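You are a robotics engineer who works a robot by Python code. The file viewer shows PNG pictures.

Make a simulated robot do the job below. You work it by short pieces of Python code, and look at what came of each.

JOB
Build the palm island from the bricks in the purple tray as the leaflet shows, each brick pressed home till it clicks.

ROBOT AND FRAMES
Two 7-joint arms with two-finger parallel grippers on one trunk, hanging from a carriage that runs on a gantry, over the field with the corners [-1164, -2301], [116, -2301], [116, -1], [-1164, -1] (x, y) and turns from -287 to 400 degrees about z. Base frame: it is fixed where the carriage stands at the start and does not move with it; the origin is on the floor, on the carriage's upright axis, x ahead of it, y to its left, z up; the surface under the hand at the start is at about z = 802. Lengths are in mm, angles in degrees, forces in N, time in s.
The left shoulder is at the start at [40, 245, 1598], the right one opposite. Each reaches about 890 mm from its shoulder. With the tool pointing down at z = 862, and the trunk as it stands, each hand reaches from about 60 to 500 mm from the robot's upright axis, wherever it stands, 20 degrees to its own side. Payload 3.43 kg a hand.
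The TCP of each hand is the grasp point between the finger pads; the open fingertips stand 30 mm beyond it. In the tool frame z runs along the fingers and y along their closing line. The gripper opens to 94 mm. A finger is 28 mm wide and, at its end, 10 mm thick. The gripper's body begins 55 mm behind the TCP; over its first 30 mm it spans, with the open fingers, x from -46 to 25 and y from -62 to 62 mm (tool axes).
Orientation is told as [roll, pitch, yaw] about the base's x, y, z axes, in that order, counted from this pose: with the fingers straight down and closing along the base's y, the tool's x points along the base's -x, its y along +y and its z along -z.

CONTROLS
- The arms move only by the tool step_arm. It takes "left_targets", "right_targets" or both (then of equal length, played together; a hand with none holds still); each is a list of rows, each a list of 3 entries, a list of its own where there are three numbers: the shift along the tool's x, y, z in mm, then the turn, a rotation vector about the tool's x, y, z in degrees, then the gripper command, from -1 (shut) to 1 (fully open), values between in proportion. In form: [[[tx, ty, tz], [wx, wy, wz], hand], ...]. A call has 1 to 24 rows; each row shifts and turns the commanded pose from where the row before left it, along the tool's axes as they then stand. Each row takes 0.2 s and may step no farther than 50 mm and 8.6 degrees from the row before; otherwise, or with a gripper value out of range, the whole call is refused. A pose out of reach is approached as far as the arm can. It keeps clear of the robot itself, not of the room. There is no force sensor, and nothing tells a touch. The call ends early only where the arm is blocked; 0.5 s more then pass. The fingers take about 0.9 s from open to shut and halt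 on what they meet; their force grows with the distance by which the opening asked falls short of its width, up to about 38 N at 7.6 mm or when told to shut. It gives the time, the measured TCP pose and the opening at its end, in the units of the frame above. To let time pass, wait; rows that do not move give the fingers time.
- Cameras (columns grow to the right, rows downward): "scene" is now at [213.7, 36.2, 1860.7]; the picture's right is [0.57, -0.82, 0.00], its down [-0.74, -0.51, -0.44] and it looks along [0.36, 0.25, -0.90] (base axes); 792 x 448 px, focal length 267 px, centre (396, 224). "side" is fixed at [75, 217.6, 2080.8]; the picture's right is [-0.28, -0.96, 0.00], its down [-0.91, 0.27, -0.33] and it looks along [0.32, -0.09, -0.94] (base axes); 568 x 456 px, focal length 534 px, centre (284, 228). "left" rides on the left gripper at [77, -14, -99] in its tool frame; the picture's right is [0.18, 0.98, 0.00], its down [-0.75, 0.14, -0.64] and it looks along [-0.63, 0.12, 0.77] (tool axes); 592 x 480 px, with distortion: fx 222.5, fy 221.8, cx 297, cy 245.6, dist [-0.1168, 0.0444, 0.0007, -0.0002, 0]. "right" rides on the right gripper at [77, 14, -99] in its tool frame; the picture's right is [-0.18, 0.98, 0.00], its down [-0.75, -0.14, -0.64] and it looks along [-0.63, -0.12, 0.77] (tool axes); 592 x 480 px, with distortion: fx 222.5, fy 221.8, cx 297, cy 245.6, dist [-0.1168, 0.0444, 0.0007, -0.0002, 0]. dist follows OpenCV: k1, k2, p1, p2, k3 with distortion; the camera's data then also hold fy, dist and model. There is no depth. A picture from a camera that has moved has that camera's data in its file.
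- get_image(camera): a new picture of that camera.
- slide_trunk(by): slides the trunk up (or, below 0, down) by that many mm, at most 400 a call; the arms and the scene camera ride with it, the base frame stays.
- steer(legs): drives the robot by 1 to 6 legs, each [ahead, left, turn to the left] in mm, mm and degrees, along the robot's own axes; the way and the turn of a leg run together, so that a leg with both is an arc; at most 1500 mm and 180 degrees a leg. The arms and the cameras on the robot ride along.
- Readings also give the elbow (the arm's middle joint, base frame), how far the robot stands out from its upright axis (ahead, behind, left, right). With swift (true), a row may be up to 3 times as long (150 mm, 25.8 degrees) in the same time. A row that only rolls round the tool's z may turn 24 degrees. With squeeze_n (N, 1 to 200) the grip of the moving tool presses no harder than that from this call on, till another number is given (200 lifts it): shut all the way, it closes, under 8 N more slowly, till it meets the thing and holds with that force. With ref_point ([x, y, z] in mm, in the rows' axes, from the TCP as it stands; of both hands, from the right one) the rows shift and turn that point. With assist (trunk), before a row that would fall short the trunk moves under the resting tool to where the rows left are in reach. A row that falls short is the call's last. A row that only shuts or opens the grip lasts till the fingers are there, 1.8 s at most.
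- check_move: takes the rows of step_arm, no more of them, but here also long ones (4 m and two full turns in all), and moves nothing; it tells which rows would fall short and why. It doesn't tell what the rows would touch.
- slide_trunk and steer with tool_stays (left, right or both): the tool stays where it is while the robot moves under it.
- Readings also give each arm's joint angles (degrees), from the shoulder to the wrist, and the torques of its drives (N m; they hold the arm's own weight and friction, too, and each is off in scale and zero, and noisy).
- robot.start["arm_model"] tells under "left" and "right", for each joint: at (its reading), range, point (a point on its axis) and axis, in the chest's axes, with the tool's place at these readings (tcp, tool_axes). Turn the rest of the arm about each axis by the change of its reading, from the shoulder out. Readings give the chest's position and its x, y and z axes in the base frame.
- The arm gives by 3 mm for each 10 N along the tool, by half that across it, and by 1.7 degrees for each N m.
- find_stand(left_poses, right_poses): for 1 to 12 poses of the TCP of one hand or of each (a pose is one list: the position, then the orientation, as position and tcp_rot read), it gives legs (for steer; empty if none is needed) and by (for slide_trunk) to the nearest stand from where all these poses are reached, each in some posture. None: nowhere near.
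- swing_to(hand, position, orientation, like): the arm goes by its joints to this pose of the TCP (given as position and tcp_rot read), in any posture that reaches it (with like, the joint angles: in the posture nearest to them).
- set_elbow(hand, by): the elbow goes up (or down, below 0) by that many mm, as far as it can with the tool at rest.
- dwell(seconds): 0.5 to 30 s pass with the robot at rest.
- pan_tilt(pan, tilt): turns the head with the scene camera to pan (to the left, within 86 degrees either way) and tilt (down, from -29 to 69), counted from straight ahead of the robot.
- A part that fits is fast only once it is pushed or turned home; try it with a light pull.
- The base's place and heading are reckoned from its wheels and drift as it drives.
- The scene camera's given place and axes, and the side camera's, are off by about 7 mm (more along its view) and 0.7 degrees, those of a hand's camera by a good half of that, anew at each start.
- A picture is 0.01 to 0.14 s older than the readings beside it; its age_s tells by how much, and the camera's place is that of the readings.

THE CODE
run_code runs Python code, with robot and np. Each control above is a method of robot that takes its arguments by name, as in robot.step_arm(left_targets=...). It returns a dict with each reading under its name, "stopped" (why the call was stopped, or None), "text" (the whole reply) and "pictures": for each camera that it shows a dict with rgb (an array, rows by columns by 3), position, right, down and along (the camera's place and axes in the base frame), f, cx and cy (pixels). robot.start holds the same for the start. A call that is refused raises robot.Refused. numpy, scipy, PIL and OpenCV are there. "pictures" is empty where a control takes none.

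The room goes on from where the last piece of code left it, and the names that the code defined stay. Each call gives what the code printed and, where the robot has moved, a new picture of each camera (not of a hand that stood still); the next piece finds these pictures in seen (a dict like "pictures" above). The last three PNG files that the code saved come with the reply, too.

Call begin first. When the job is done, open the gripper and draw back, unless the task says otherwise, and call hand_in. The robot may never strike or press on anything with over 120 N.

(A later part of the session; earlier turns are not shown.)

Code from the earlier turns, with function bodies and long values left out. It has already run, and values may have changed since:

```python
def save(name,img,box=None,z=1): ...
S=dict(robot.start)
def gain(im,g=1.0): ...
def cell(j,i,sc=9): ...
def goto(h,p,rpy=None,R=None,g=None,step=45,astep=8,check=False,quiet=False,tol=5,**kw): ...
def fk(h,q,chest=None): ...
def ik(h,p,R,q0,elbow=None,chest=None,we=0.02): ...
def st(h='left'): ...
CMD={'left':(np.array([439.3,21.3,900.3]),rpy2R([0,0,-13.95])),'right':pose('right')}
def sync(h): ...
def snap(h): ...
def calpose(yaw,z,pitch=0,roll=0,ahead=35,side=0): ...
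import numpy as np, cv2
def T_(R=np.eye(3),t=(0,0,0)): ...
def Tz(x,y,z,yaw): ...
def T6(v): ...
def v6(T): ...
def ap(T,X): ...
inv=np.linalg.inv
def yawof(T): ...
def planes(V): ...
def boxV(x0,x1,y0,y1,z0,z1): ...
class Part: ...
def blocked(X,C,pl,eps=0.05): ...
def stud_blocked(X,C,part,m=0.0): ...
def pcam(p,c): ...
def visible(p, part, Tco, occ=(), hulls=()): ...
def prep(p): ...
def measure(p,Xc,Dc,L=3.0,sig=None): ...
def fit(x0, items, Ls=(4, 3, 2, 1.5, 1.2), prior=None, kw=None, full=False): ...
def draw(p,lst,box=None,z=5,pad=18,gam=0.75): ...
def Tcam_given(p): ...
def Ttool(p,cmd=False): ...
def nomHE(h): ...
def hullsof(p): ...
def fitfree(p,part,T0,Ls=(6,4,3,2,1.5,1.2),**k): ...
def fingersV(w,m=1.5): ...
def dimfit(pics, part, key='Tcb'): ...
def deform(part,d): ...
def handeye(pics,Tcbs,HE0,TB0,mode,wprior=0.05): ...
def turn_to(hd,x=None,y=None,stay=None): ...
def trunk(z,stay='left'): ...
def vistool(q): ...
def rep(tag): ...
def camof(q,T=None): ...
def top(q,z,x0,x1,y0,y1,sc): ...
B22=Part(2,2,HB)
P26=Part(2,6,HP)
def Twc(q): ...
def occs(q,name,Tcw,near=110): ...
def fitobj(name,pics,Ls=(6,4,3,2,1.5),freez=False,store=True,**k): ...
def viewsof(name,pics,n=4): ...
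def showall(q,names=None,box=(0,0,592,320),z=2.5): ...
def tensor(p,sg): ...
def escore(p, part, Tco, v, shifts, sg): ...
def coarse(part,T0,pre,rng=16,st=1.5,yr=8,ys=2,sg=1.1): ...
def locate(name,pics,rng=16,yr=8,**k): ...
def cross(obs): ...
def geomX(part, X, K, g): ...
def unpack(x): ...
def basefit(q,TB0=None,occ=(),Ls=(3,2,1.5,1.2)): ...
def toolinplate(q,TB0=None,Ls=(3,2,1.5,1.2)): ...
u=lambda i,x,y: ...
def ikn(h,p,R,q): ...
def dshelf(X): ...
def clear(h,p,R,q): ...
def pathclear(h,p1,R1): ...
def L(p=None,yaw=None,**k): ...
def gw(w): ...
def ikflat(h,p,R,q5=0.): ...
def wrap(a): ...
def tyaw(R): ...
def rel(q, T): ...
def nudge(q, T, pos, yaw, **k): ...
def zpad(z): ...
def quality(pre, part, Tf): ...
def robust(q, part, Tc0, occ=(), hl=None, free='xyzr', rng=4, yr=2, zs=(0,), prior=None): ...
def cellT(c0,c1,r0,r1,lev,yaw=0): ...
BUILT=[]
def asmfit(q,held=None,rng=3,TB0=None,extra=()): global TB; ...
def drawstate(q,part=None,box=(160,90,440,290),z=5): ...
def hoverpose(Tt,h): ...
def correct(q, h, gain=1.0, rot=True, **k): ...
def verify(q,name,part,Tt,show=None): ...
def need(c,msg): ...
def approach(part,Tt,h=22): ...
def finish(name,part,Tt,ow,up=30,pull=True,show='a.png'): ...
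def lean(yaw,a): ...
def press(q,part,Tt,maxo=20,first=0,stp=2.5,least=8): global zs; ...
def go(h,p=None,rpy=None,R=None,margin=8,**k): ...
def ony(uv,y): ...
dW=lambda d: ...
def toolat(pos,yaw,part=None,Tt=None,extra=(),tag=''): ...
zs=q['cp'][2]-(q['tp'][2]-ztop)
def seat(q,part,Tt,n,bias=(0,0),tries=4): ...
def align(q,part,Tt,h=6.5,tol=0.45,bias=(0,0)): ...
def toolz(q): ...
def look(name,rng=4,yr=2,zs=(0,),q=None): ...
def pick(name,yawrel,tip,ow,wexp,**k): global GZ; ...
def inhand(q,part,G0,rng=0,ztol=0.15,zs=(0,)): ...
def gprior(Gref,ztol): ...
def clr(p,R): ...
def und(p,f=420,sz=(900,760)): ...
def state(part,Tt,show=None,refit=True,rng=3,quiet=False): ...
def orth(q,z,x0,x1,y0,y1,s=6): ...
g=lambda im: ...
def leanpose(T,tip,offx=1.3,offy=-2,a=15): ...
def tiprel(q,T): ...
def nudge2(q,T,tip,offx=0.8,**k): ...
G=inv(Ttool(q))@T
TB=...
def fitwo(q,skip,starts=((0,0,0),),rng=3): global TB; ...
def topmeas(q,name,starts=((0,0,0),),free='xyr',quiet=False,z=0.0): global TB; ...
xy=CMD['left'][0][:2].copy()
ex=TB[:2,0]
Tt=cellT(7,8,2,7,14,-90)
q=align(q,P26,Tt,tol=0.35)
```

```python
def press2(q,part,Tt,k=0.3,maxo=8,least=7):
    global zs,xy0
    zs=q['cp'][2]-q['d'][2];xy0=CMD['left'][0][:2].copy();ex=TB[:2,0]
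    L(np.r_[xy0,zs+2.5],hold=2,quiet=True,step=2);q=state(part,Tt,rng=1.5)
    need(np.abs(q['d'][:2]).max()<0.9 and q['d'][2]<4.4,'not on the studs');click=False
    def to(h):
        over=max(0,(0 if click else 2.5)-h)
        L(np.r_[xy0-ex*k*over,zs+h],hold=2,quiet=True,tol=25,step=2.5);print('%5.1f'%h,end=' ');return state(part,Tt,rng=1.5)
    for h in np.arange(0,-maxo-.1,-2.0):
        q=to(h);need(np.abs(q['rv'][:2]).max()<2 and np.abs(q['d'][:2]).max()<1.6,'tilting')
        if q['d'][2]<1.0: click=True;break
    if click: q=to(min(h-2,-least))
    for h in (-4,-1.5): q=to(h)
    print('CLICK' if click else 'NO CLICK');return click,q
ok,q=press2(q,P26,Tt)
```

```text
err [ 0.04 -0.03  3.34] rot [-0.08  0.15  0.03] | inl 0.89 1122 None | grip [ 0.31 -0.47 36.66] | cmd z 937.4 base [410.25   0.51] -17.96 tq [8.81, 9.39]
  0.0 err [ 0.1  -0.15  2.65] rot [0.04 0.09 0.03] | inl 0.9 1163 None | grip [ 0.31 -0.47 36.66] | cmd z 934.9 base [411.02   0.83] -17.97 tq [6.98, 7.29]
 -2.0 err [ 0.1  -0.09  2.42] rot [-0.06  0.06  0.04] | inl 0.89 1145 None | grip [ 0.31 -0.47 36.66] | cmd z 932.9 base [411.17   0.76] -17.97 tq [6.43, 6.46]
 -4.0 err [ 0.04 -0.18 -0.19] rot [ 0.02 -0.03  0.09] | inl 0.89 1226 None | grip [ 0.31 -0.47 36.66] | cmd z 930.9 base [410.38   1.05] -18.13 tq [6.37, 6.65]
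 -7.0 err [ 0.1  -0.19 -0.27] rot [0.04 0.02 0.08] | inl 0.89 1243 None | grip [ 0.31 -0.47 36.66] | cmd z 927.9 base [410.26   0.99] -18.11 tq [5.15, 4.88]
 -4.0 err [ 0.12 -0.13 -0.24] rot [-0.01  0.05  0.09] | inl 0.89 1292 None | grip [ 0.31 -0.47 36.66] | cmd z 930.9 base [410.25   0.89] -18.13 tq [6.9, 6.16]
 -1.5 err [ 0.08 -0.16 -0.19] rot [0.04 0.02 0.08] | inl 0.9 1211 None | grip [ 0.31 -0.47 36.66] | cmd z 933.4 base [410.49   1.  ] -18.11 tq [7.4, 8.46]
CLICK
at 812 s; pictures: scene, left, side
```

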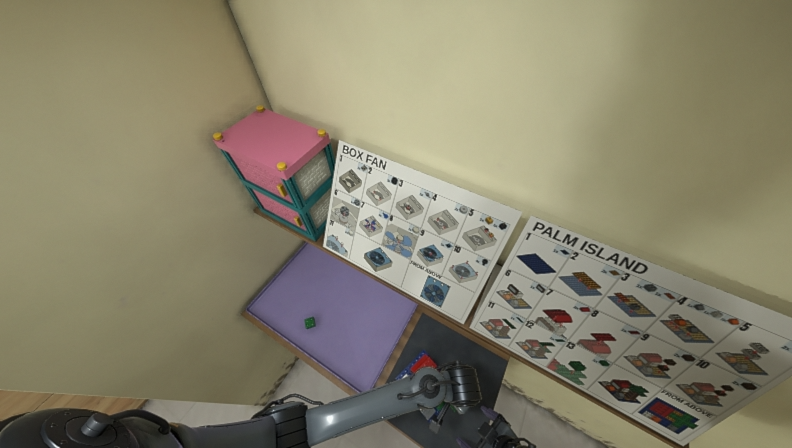

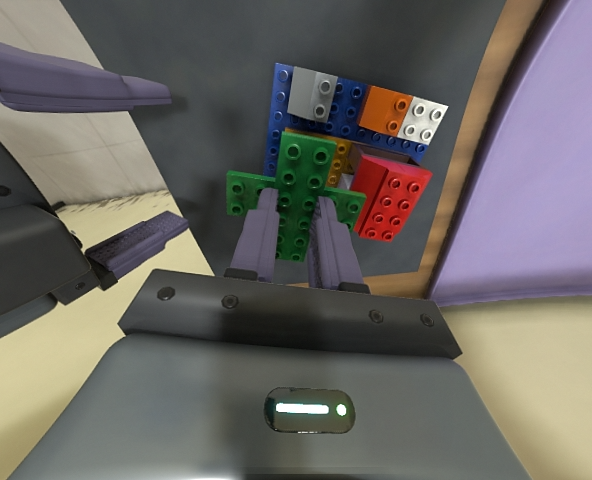

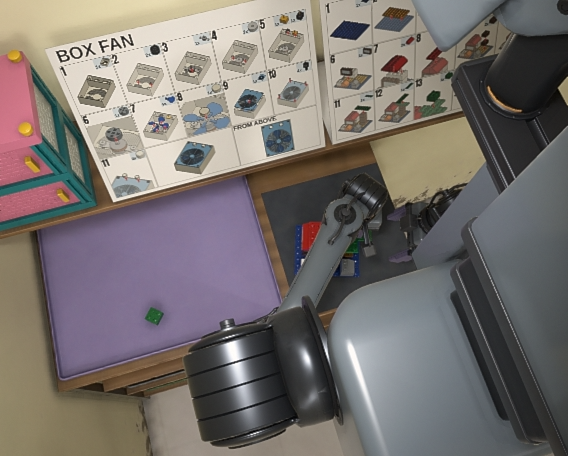

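```python
def release2(name,part,Tt,ow,up=22):
    L(np.r_[xy0,zs+0.6],hold=3,quiet=True,step=1.5,tol=8);q=state(part,Tt,rng=1.5);print('  base z',q['Tw'][2,3].round(2))
    L(g=gw(ow),quiet=True);L(np.r_[xy0,zs+5],hold=1,step=2.5,quiet=True);L(np.r_[xy0,zs+up],hold=2,step=10,quiet=True)
    BUILT.append((name,part,Tt));return topmeas(snap('left'),name)
q=release2('gp1',P26,Tt,32)
q=topmeas(q,'gp2')
save('a.png',drawstate(q,box=(170,50,470,280),z=4.5))
```

```text
err [ 0.03 -0.12 -0.12] rot [-0.01  0.14  0.04] | inl 0.89 1281 None | grip [ 0.31 -0.47 36.66] | cmd z 935.5 base [410.24   0.69] -18.17 tq [9.82, 9.76]
  base z 805.93
gp1 off [-0.18 -0.25  0.  ] | tip [ 15.91 -47.31 122.95] | inl 0.92 0.89 cmd z 956.9 base [411.77   0.35] [9.08, 9.04]
gp2 off [ 0.11 -0.22  0.  ] | tip [ 15.9  -47.31 122.95] | inl 0.92 0.9 cmd z 956.9 base [411.76   0.35] [9.08, 9.04]
at 815 s; pictures: scene, left, side, a.png
```

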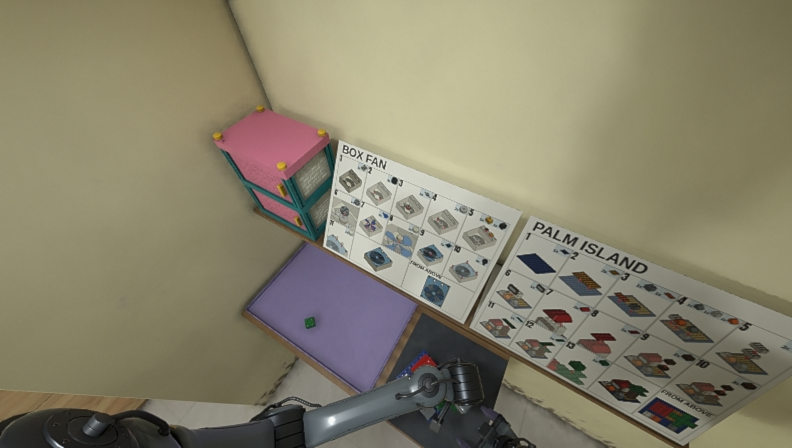

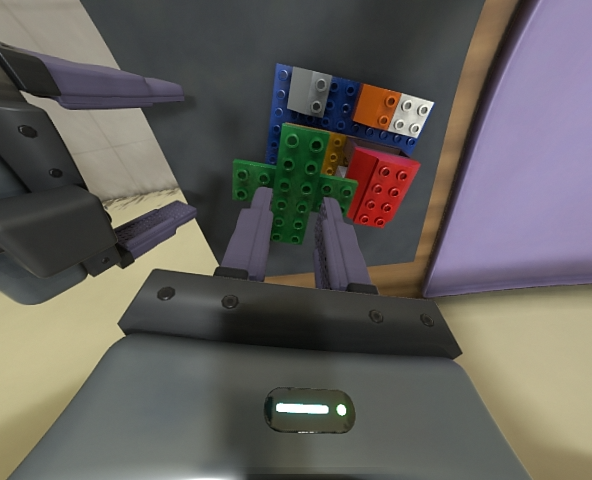

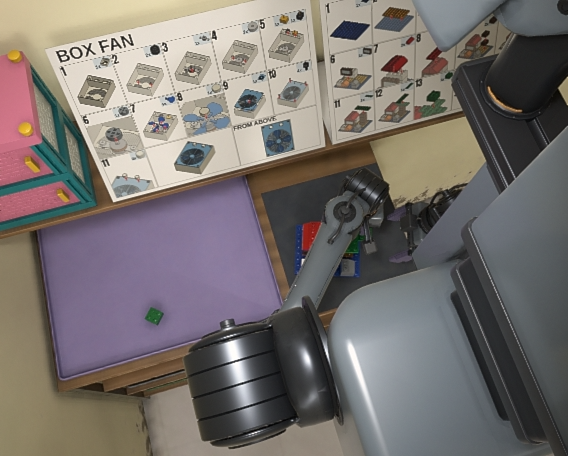

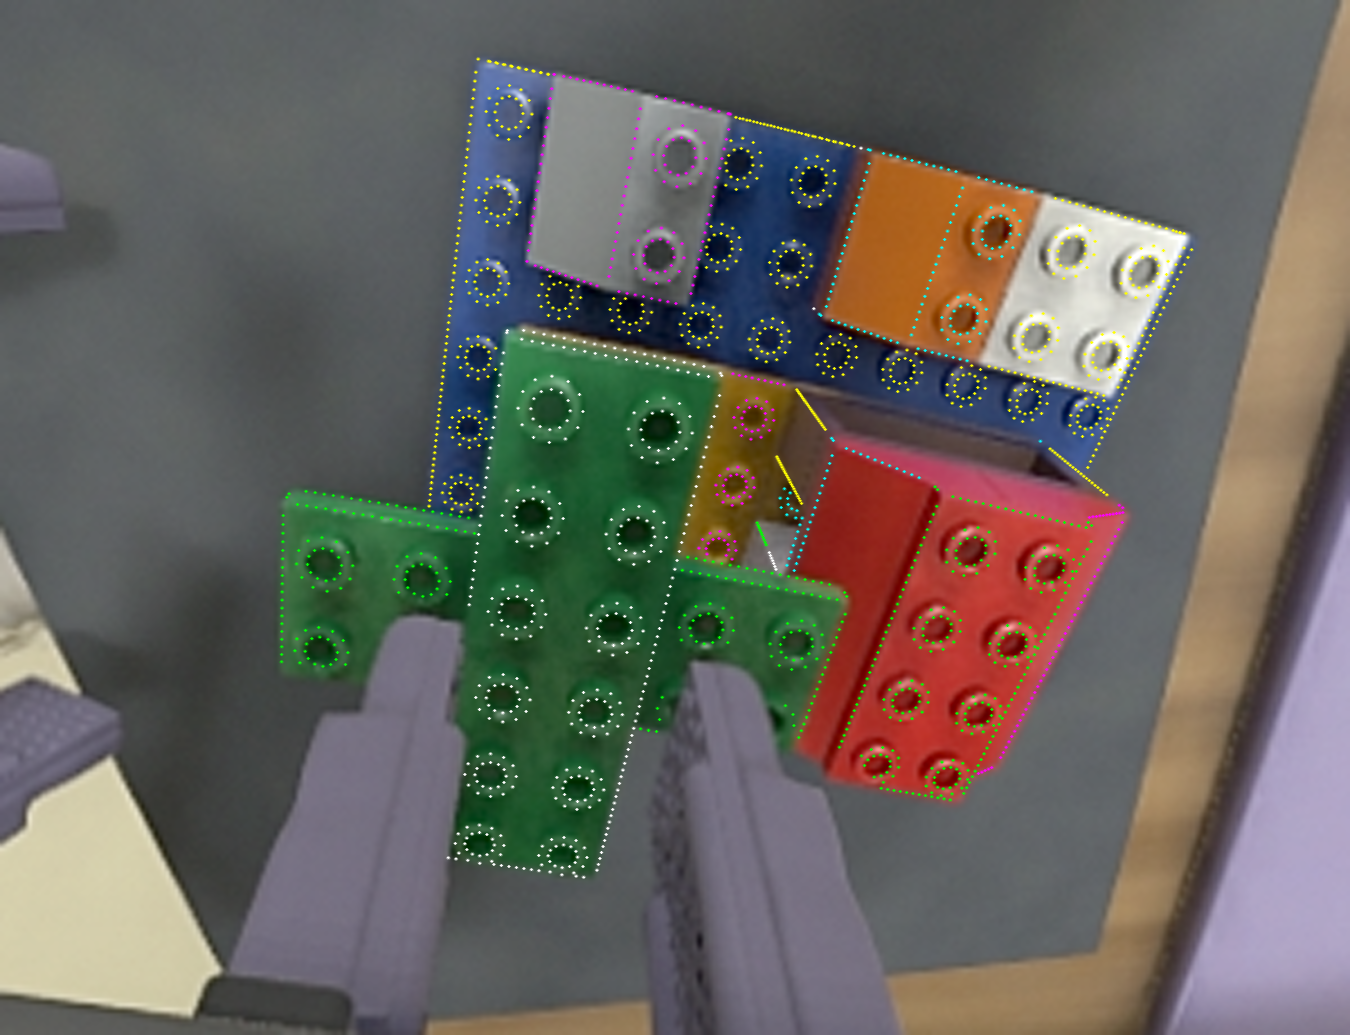

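```python
L(np.r_[CMD['left'][0][:2],962],None,quiet=True)
L([385,250,950],-25,g=gw(43),quiet=True)
L([370,430,895],-40,quiet=True)
q=pick('g22',0,7,43,30.6,lift=890)
print(inv(G)[:3,3], S['left_joint angles'])
```

```text
g22 tool in part [ 0.74  1.72 61.93] -0.32 inl 0.9 qual 0.7 131 dz -0.1 w 42.4
g22 tool in part [-0.9  -0.23 56.71] 0.27 inl 0.9 qual 0.69 127 dz -0.1 w 42.4
g22 tool in part [ 0.47 -0.04 37.05] -0.45 inl 0.9 qual 0.68 130 dz -0.1 w 42.4
g22 tool in part [ 0.49 -0.27 36.97] -0.39 inl 0.9 qual 0.67 97 dz -0.1 w 30.3
  held: tool in part [ 0.42 -0.22 37.03] [-0.04 -0.1  -0.39] inl 0.93 qual 0.65 w 30.3
[ 0.42 -0.22 37.03] [-11.4, 12.2, 28.6, 82.4, -53.4, -70.0, -15.3]
at 824 s; pictures: scene, left, side, a.png
```

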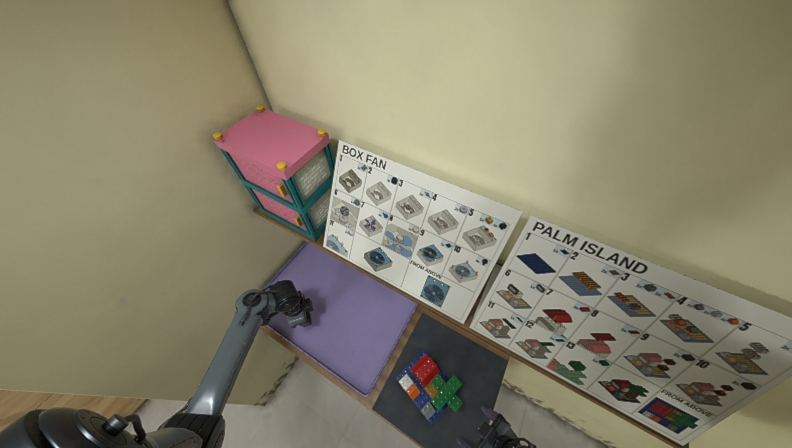

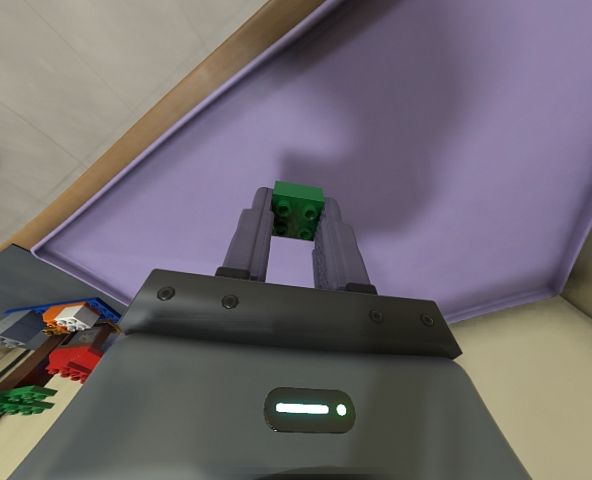

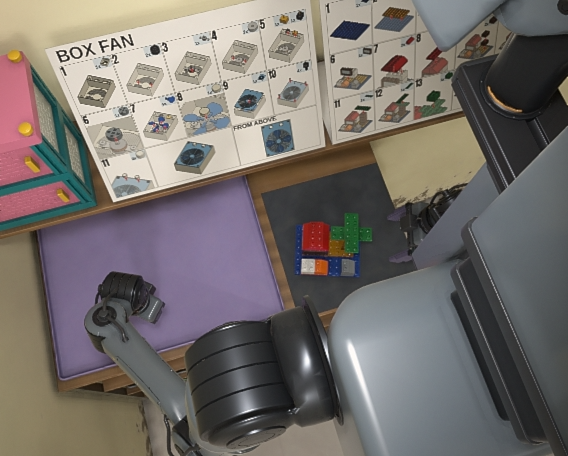

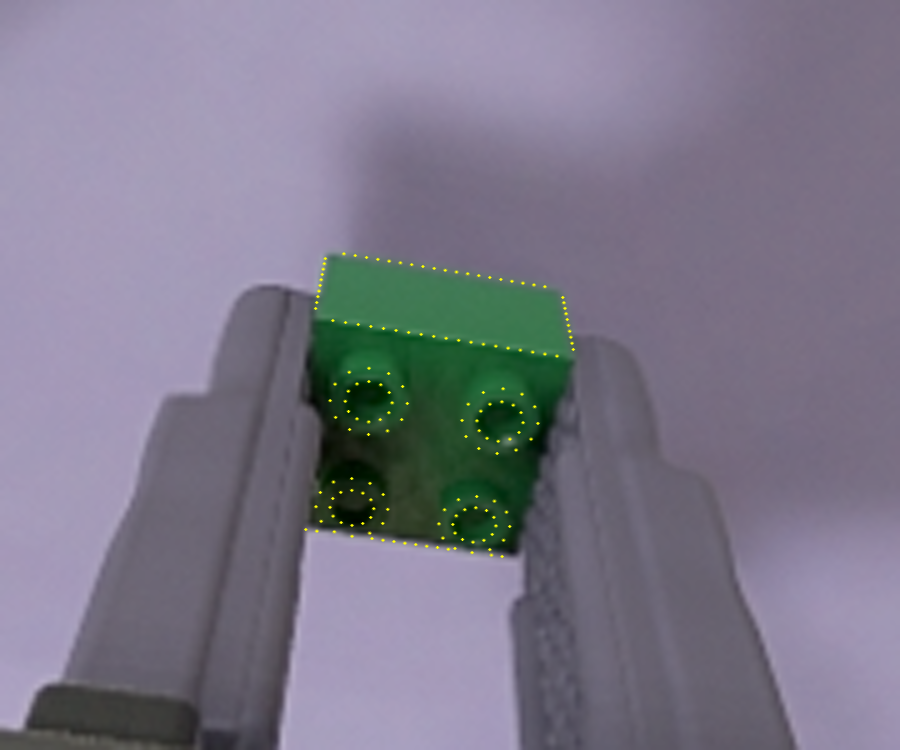

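```python
L([385,250,966],-18,quiet=True)
Tt=cellT(7,8,4,5,15,0)
q=approach(B22,Tt,h=18)
q=align(q,B22,Tt,tol=0.35)
save('a.png',drawstate(q,B22,box=(170,50,470,280),z=4.5))
ok,q=press2(q,B22,Tt)
```

```text
err [ 0.23  1.75 17.85] rot [-0.04 -0.24  0.11] | inl 0.9 1335 None | grip [ 0.42 -0.22 37.03] | cmd z 959.7 base [410.7   -0.29] -18.52 tq [8.69, 9.2]
err [0.26 0.12 9.67] rot [-0.02 -0.3   0.09] | inl 0.9 1415 None | grip [ 0.42 -0.22 37.03] | cmd z 951.4 base [410.25  -0.18] -18.51 tq [8.75, 9.63]
err [-0.01  0.07  6.29] rot [ 0.01 -0.34  0.09] | inl 0.9 1369 None | grip [ 0.42 -0.22 37.03] | cmd z 948.2 base [410.96   0.44] -18.50 tq [9.01, 9.31]
err [0.   0.02 3.37] rot [ 0.05 -0.33  0.13] | inl 0.91 1249 None | grip [ 0.42 -0.22 37.03] | cmd z 944.4 base [411.19   0.1 ] -18.55 tq [8.91, 8.45]
  0.0 err [0.05 0.01 2.77] rot [-0.04 -0.4   0.08] | inl 0.89 1275 None | grip [ 0.42 -0.22 37.03] | cmd z 941.9 base [410.56  -0.12] -18.50 tq [7.17, 6.15]
 -2.0 err [-0.   -0.03  1.28] rot [ 0.04 -0.49  0.16] | inl 0.89 1307 None | grip [ 0.42 -0.22 37.03] | cmd z 939.9 base [410.2   -0.53] -18.57 tq [6.6, 6.26]
 -4.0 err [-0.03  0.01  0.35] rot [ 0.02 -0.5   0.16] | inl 0.89 1278 None | grip [ 0.42 -0.22 37.03] | cmd z 937.9 base [411.91  -0.25] -18.57 tq [5.85, 4.86]
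 -7.0 err [0.03 0.04 0.19] rot [ 0.1  -0.22  0.17] | inl 0.92 1247 None | grip [ 0.42 -0.22 37.03] | cmd z 934.9 base [411.56  -0.44] -18.58 tq [4.42, 2.82]
 -4.0 err [-0.04  0.05  0.25] rot [ 0.08 -0.26  0.18] | inl 0.91 1277 None | grip [ 0.42 -0.22 37.03] | cmd z 937.9 base [411.84  -0.47] -18.49 tq [6.22, 4.78]
 -1.5 err [-0.02  0.05  0.28] rot [ 0.08 -0.22  0.17] | inl 0.91 1260 None | grip [ 0.42 -0.22 37.03] | cmd z 940.4 base [411.98  -0.38] -18.48 tq [7.67, 6.7]
CLICK
at 836 s; pictures: scene, left, side, a.png
```

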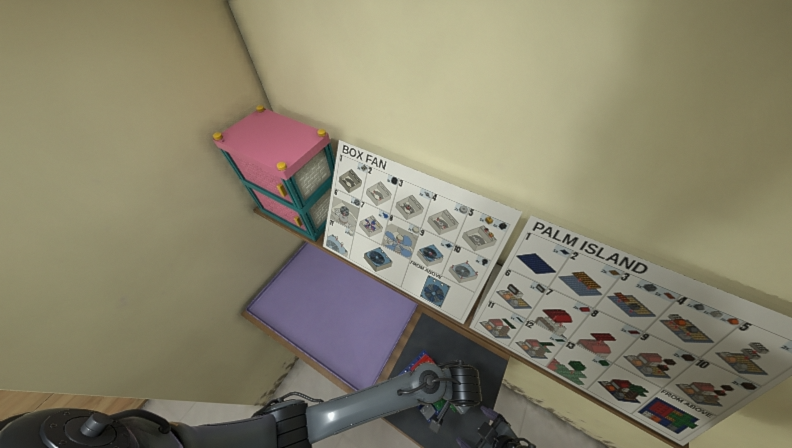

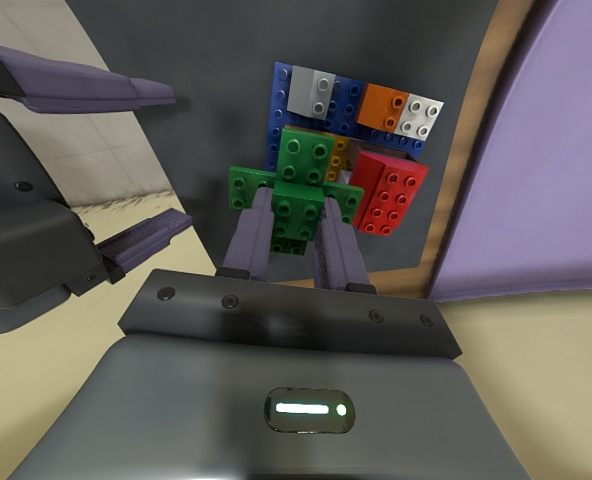

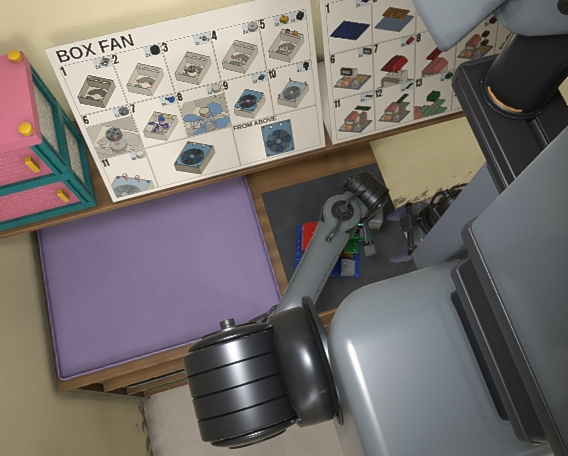

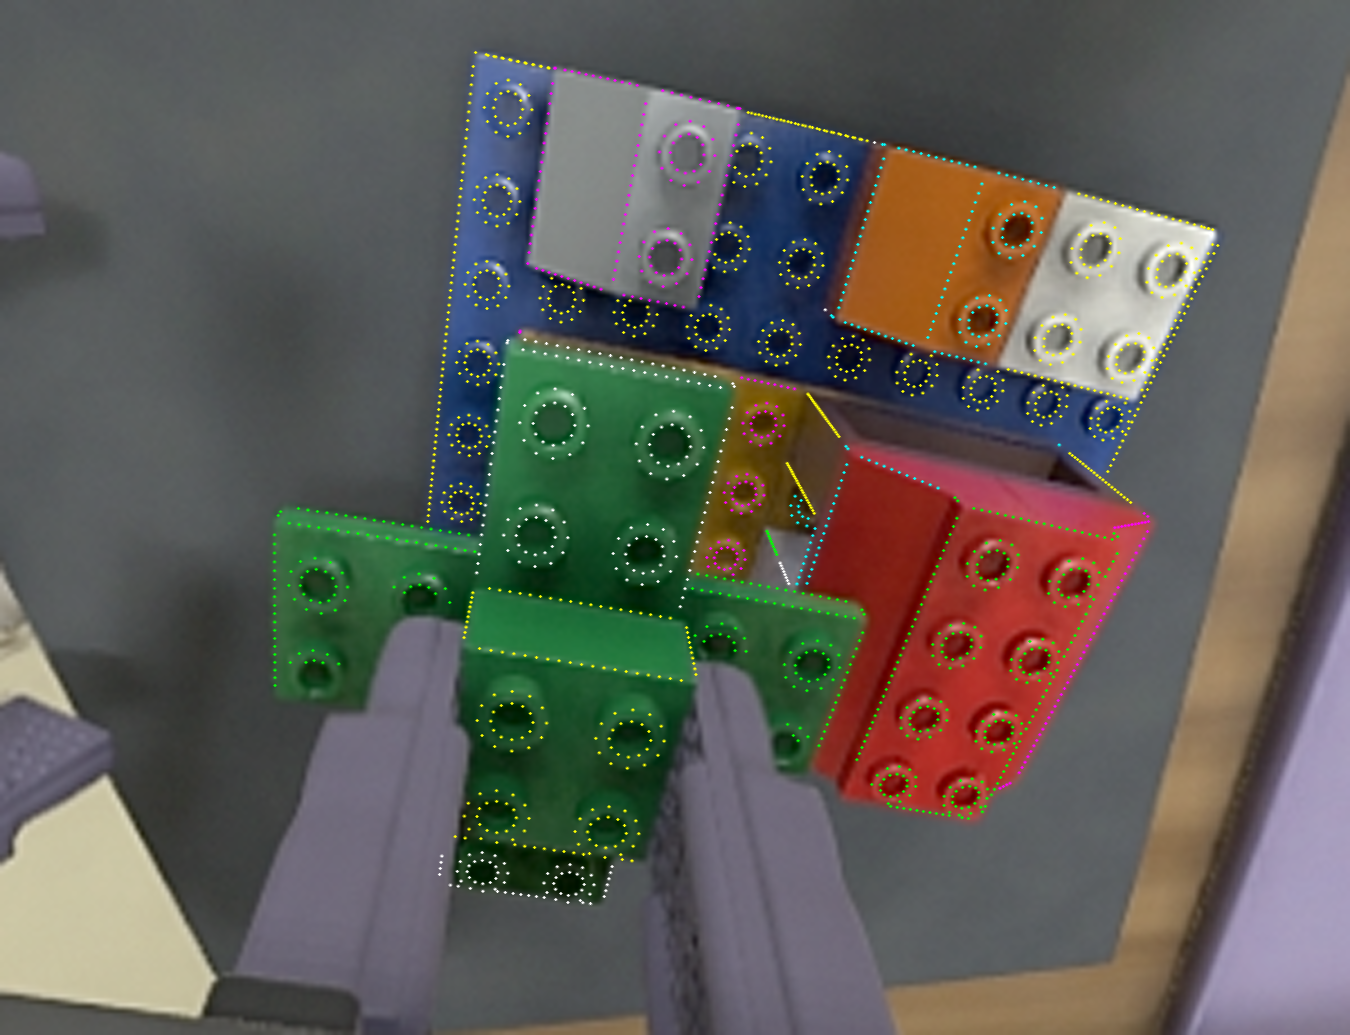

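```python
q=release2('g22',B22,Tt,42,up=28)
q=topmeas(q,'gp1');q=topmeas(q,'gp2')
save('a.png',drawstate(q,box=(170,50,470,280),z=4.5))
```

```text
err [-0.03  0.05  0.26] rot [ 0.14 -0.21  0.16] | inl 0.9 1278 None | grip [ 0.42 -0.22 37.03] | cmd z 942.5 base [411.92  -0.18] -18.57 tq [8.72, 8.23]
  base z 802.77
g22 off [ 0.03 -0.03 -0.  ] | tip [ 16.21 -47.88 134.73] | inl 0.91 0.85 cmd z 969.9 base [411.78  -0.33] [9.23, 8.99]
gp1 off [-0.   -0.05 -0.  ] | tip [ 16.19 -47.86 134.78] | inl 0.91 0.88 cmd z 969.9 base [411.78  -0.35] [9.23, 8.99]
gp2 off [0.   0.06 0.  ] | tip [ 16.19 -47.86 134.78] | inl 0.91 0.88 cmd z 969.9 base [411.78  -0.35] [9.23, 8.99]
at 839 s; pictures: scene, left, side, a.png
```

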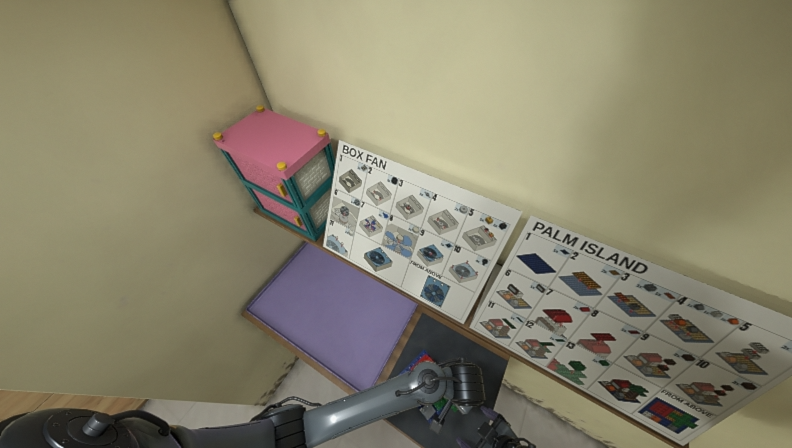

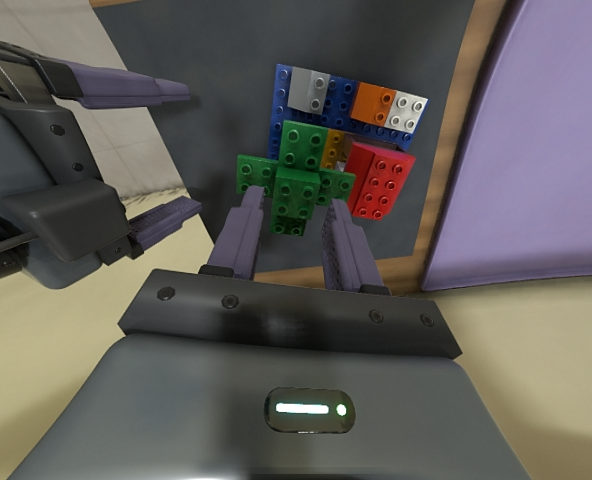

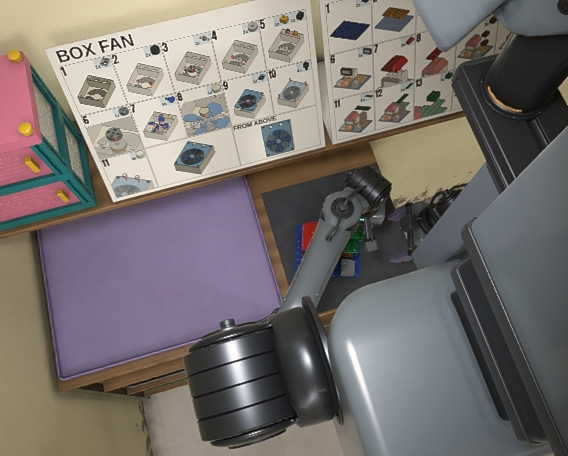

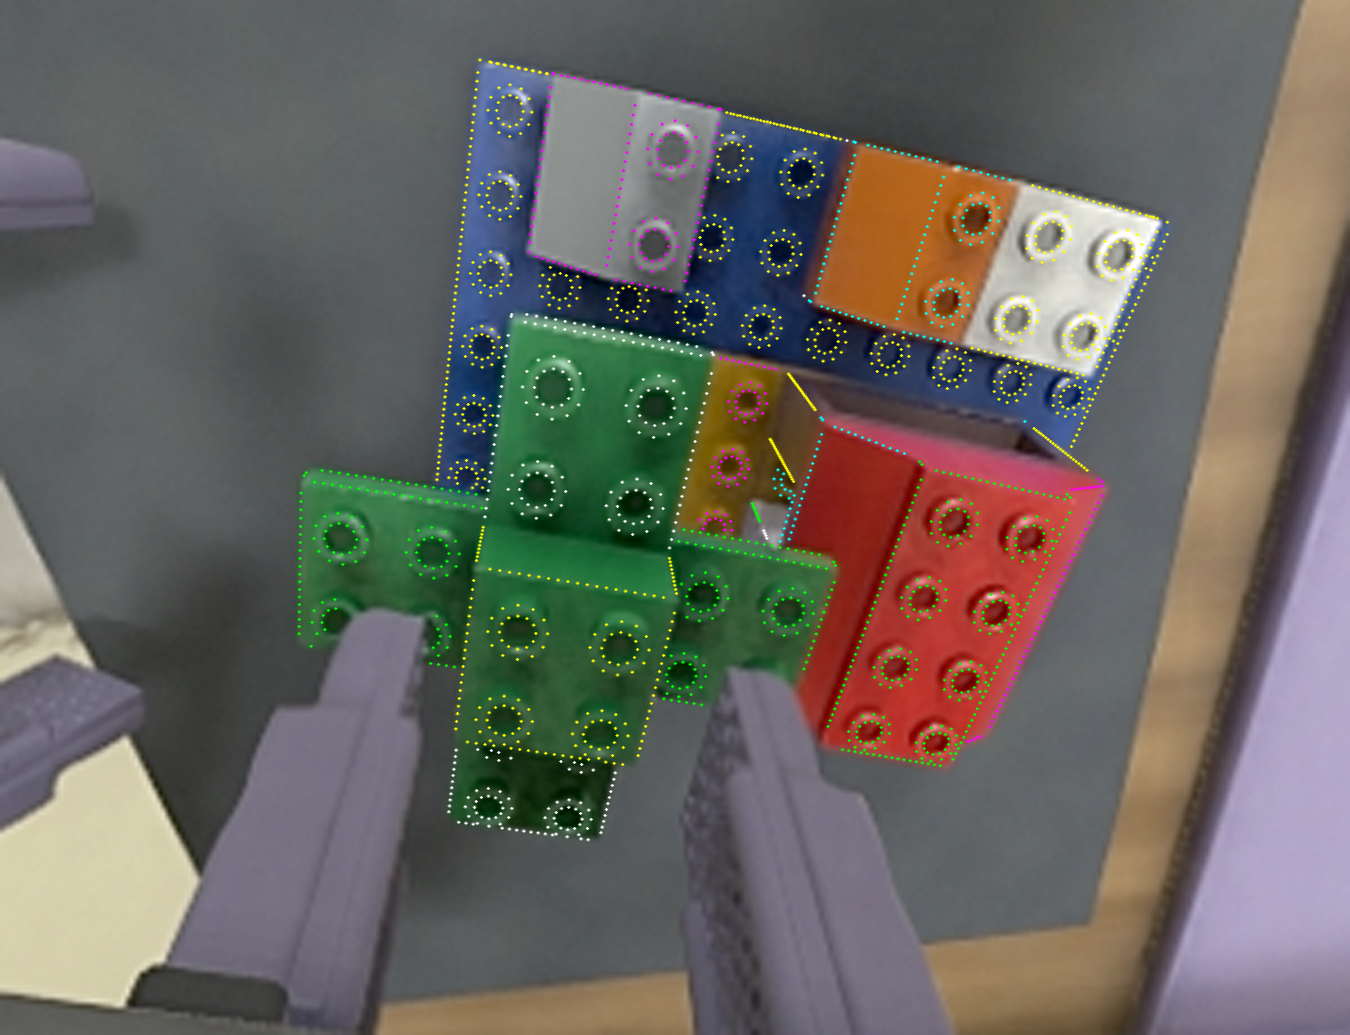

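```python
VIEWS=[q]
go('right',[372,-200,960],R=lean(72,20),quiet=True)
go('right',[360,-300,1020],R=lean(30,5),quiet=True)
go('right',[330,-420,1080],R=lean(0,0),quiet=True)
L(np.r_[CMD['left'][0][:2],980],None,g=1,quiet=True)
yb=yawof(TB)
p=ap(TB,[-105,10,0]);L([p[0],p[1],975],yb,quiet=True)
go('left',[p[0],p[1],885],R=lean(yb,20),hold=2,step=25)
q=snap('left');Tcb,info=asmfit(q,None,rng=4);print(info['inl'],q['Tw'][:3,3]);VIEWS.append(q)
save('a.png',q['rgb'][::-1,::-1],box=(170,170,430,370),z=5.5)
print(S['left_joint angles'])
```

```text
left [314.9, 44.8, 884.2] [0.2, -19.9, -18.3] 93.9 err [-0.5   2.31 -0.8 ]
0.83 [410.42   0.73 803.52]
[9.7, 28.7, -82.5, 96.5, 9.9, -60.7, 56.9]
at 846 s; pictures: scene, right, left, side, a.png
```

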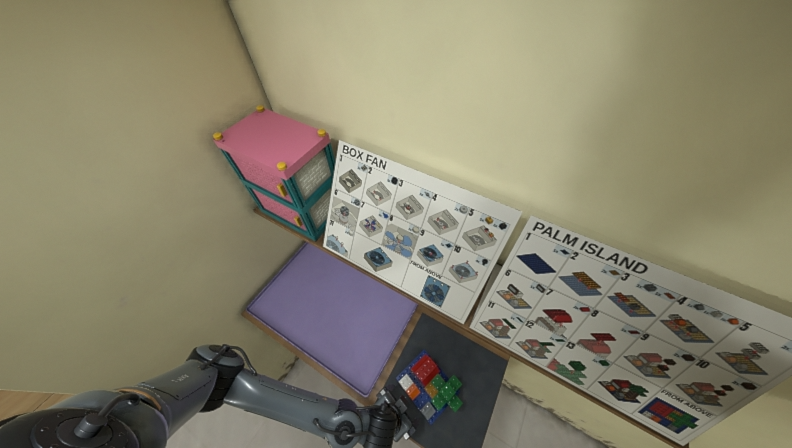

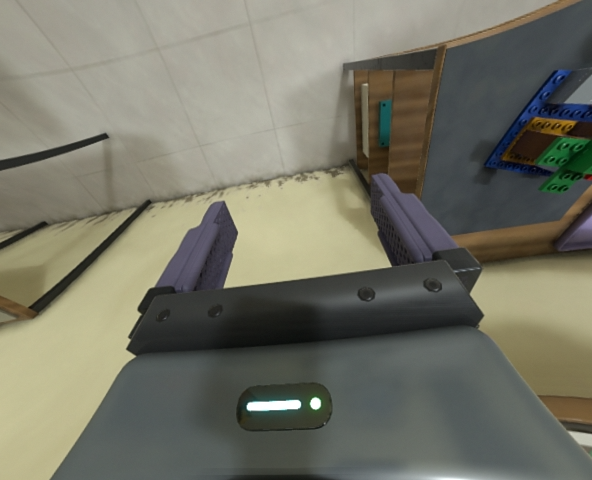

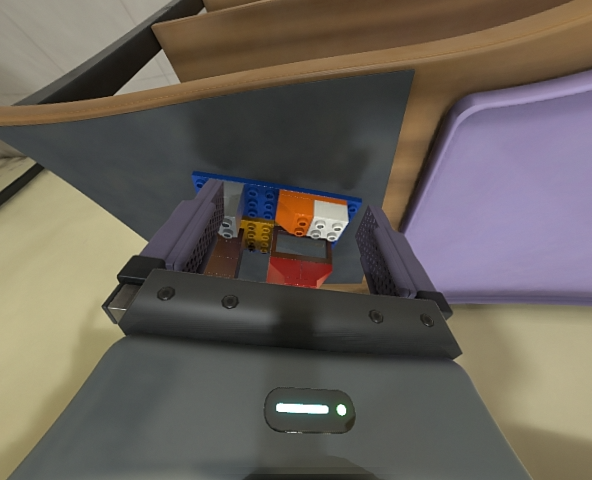

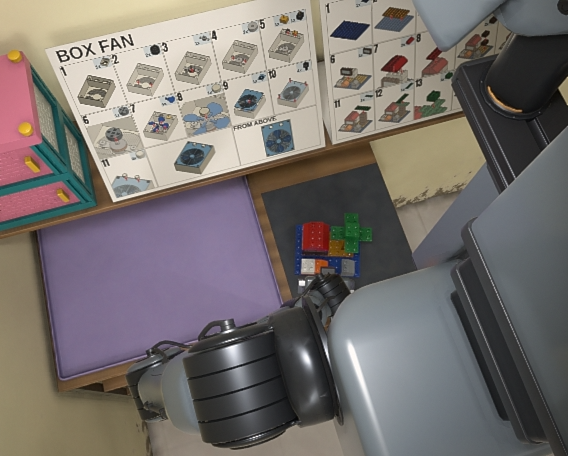

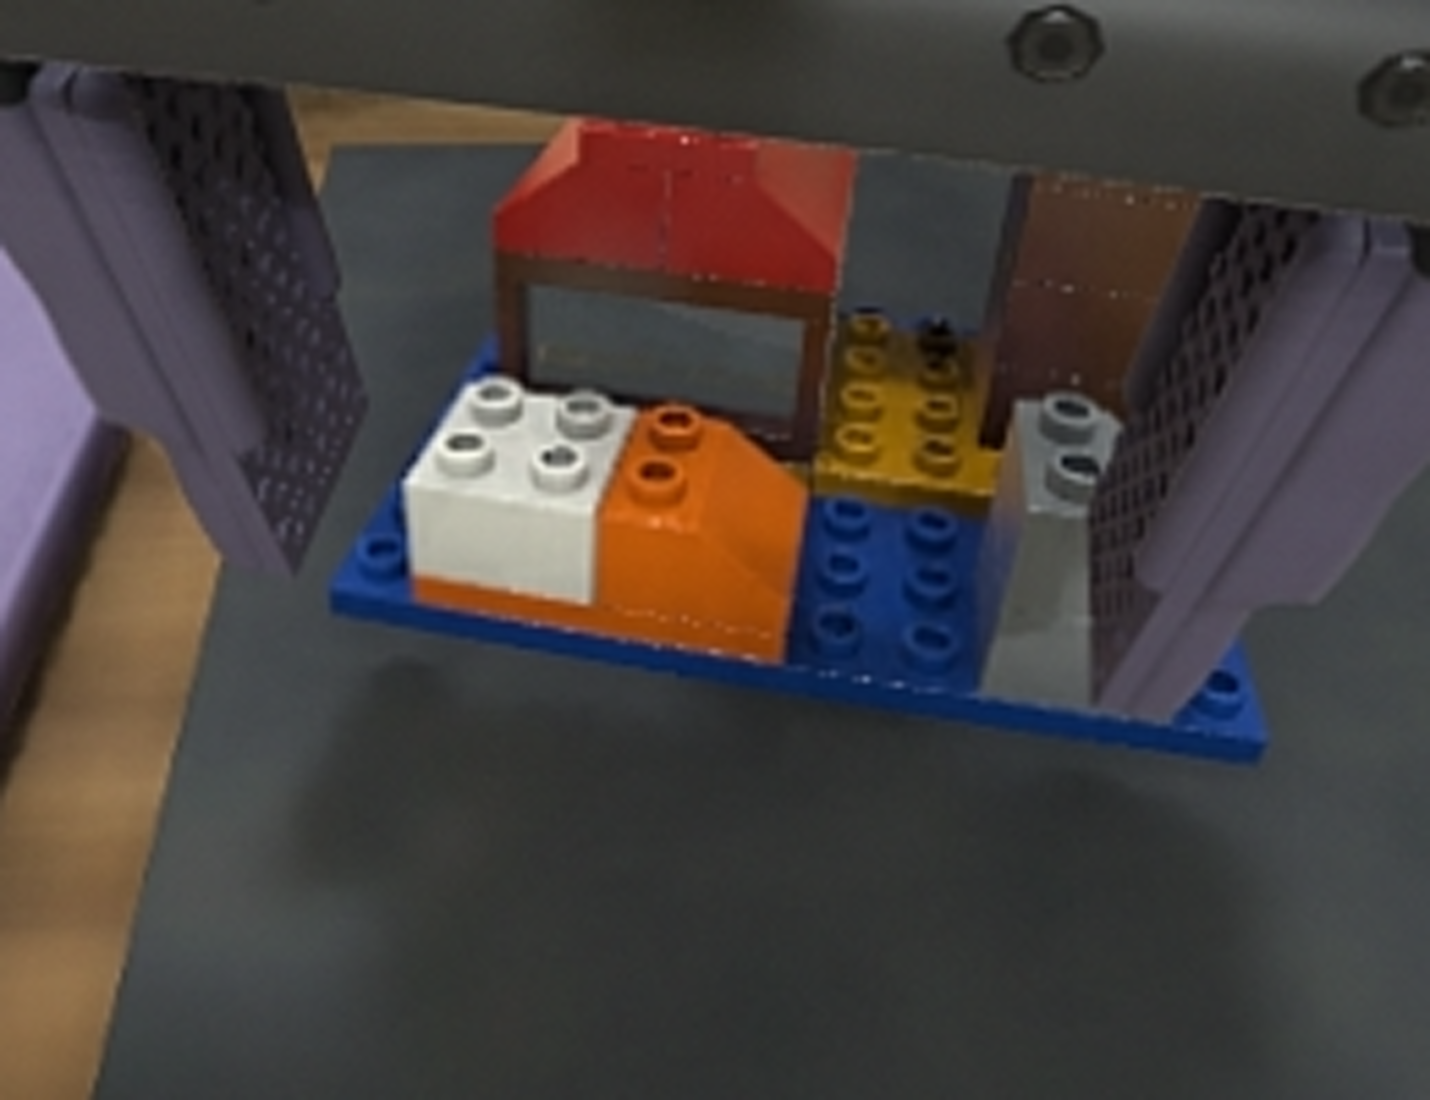

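```python
p=ap(TB,[-85,-35,0])
go('left',[p[0],p[1],940],R=lean(yb,20),hold=2,step=25,quiet=True)
q=snap('left');Tcb,info=asmfit(q,None,rng=4);print(info['inl'],q['Tw'][:3,3]);VIEWS.append(q)
save('a.png',q['rgb'][::-1,::-1],box=(170,180,430,380),z=5.5)
print(S['left_joint angles'],S['left_elbow'])
L([350,30,980],yb,quiet=True);print(S['left_joint angles'])
L([390,150,975],-60,quiet=True);print(S['left_joint angles'])
p=ap(TB,[-5,120,0]);print(p)
for z in (940,910,885): print(z,clr([p[0],p[1],z],lean(yb-90,15)))
```

```text
0.86 [410.39  -1.14 803.58]
[11.6, 24.5, -83.1, 102.7, 11.5, -71.3, 55.1] [179.5, 359.5, 1205.3]
[-10.1, 5.9, -35.7, 104.4, -17.7, -93.2, 35.0]
[-14.6, 0.0, -6.7, 106.1, -41.5, -92.0, -12.1]
[443.9  114.19 803.9 ]
940 (array([ -4.2, 424.8]), 0.08, array([  0., -10.,  10.,  83., -66., -87., -52.]))
910 (array([  1.3, 421. ]), 0.01, array([  2.,  -3.,   1.,  77., -61., -77., -49.]))
885 (array([ 16.5, 396.6]), 0.02, array([  3.,   2.,  -6.,  72., -57., -70., -48.]))
at 850 s; pictures: scene, left, side, a.png
```

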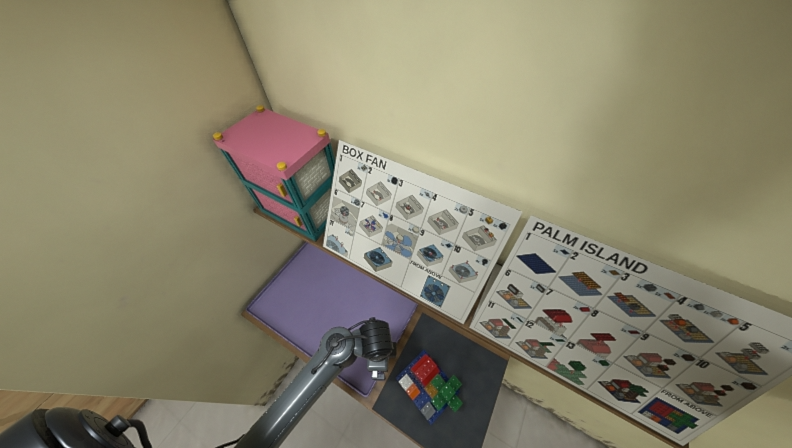

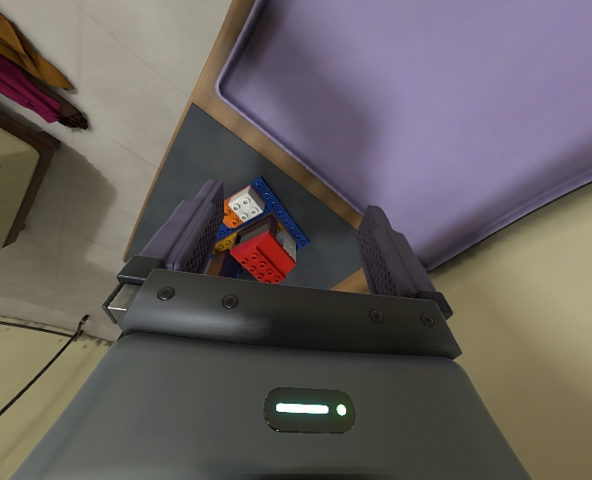

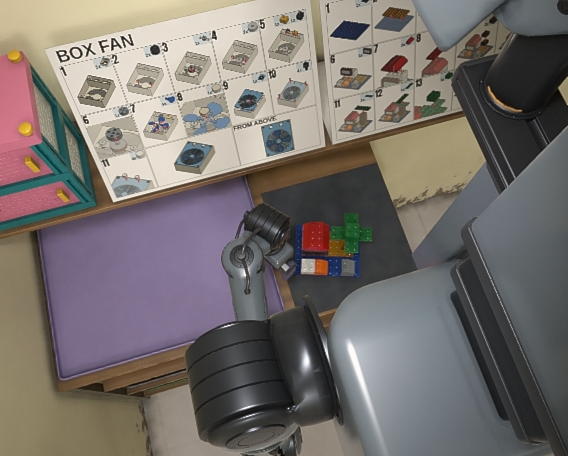

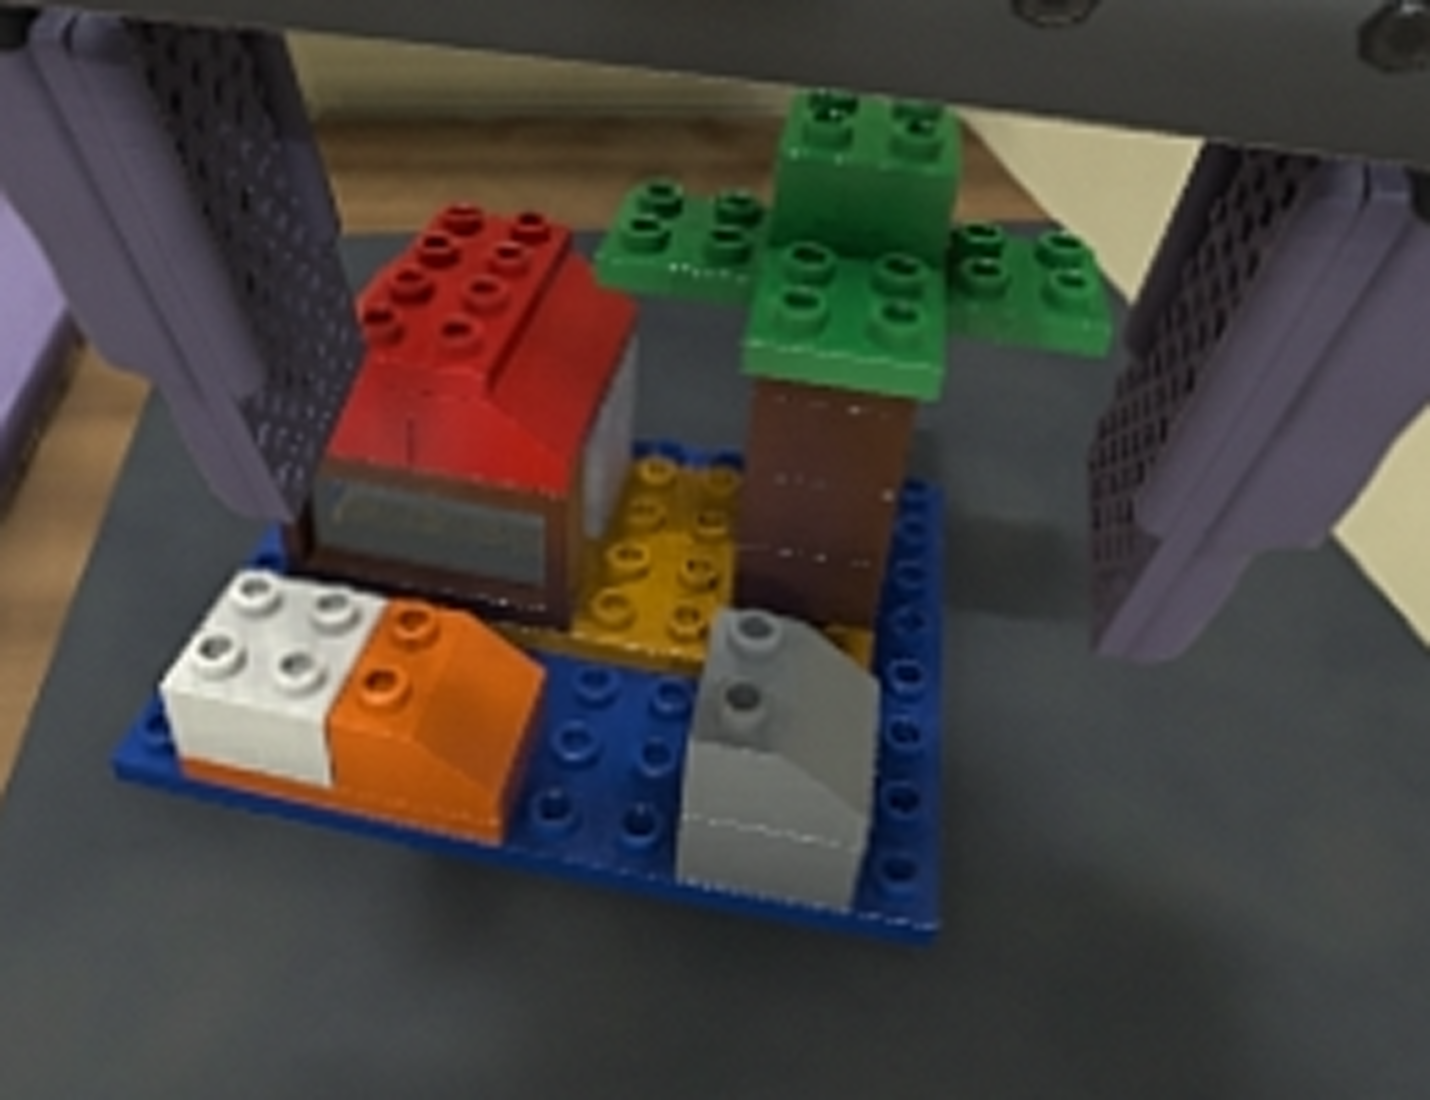

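```python
go('left',[400,140,930],R=lean(-95,8),quiet=True)
go('left',[412,125,888],R=lean(-95,12),hold=2,step=20)
q=snap('left');Tcb,info=asmfit(q,None,rng=4);print(info['inl'],q['Tw'][:3,3]);VIEWS.append(q)
save('a.png',q['rgb'][::-1,::-1],box=(170,180,430,380),z=5)
go('left',[395,140,985],R=lean(-60,0),quiet=True)
L([390,100,985],30,quiet=True)
p=ap(TB,[5,-135,0]);print(p)
L([p[0],p[1],985],yb+90,quiet=True,step=35)
print(S['left_joint angles'])
go('left',[p[0],p[1],915],R=lean(yb+90,8),hold=2,step=20)
q=snap('left');Tcb,info=asmfit(q,None,rng=4);print(info['inl'],q['Tw'][:3,3]);VIEWS.append(q)
save('b.png',q['rgb'][::-1,::-1],box=(170,180,430,380),z=5)
```

```text
left [412.1, 124.8, 887.2] [0.1, -11.5, -95.1] 93.9 err [ 0.1 -0.2 -0.8]
0.82 [410.87  -0.26 803.93]
[ 372.08 -129.66  803.9 ]
time: 858.9
left_position: [372.5, -121.1, 983.7]
left_tcp_rot: [0.0, -0.1, 70.1]
left_gripper_width: 93.9
left_joint angles: [6.4, -8.8, -59.0, 81.0, 25.3, -92.3, 104.3]
left_joint torques: [7.42, -10.71, -0.01, 9.65, 0.11, 0.01, 0.02]
left_elbow: [163.2, 166.6, 1194.1]
left hand out of reach, approached as far as the arm can: row 7 (row 7: the arm would meet the robot's body; short by 8.0 mm and 1.0 degrees)
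right_position: [331.0, -419.7, 1081.4]
right_tcp_rot: [0.2, 0.2, 0.0]
right_gripper_width: 94.0
right_joint angles: [40.7, 87.4, -77.0, 123.2, -59.5, -20.4, 120.0]
right_joint torques: [6.63, 10.6, 7.12, 2.17, 0.0, 0.05, -0.17]
right_elbow: [146.2, -581.4, 1490.9]
left joints allow a turn about the tool's z of: [100.0, 0.0]
trunk travel left (down, up): [-673.0, 108.0]
robot x, y, heading: [70.9, 0.4, 0.1]
stands out: [366.0, 94.0, 312.0, 653.0]
chest position: [71.2, -0.3, 1520.6]
chest axes: [[1.0, 0.0001, 0.0], [-0.0001, 1.0, 0.0002], [0.0, -0.0002, 1.0]]
head pan, tilt: [29.9, 55.1]
Traceback (most recent call last):
  File "code135", line 8, in <module>
    L([p[0],p[1],985],yb+90,quiet=True,step=35)
    ~^^^^^^^^^^^^^^^^^^^^^^^^^^^^^^^^^^^^^^^^^^
  File "code39", line 29, in L
    def L(p=None,yaw=None,**k): return go('left',p,None if yaw is None else [0,0,yaw],**k)
                                       ~~^^^^^^^^^^^^^^^^^^^^^^^^^^^^^^^^^^^^^^^^^^^^^^^^^
  File "code60", line 7, in go
    r=_go(h,p1,R=R1,**k)
  File "code18", line 18, in go
    print(r['text']); sync(h); raise RuntimeError('short of target')
                               ^^^^^^^^^^^^^^^^^^^^^^^^^^^^^^^^^^^^^
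RuntimeError: short of target
at 859 s; pictures: scene, left, side, a.png
```

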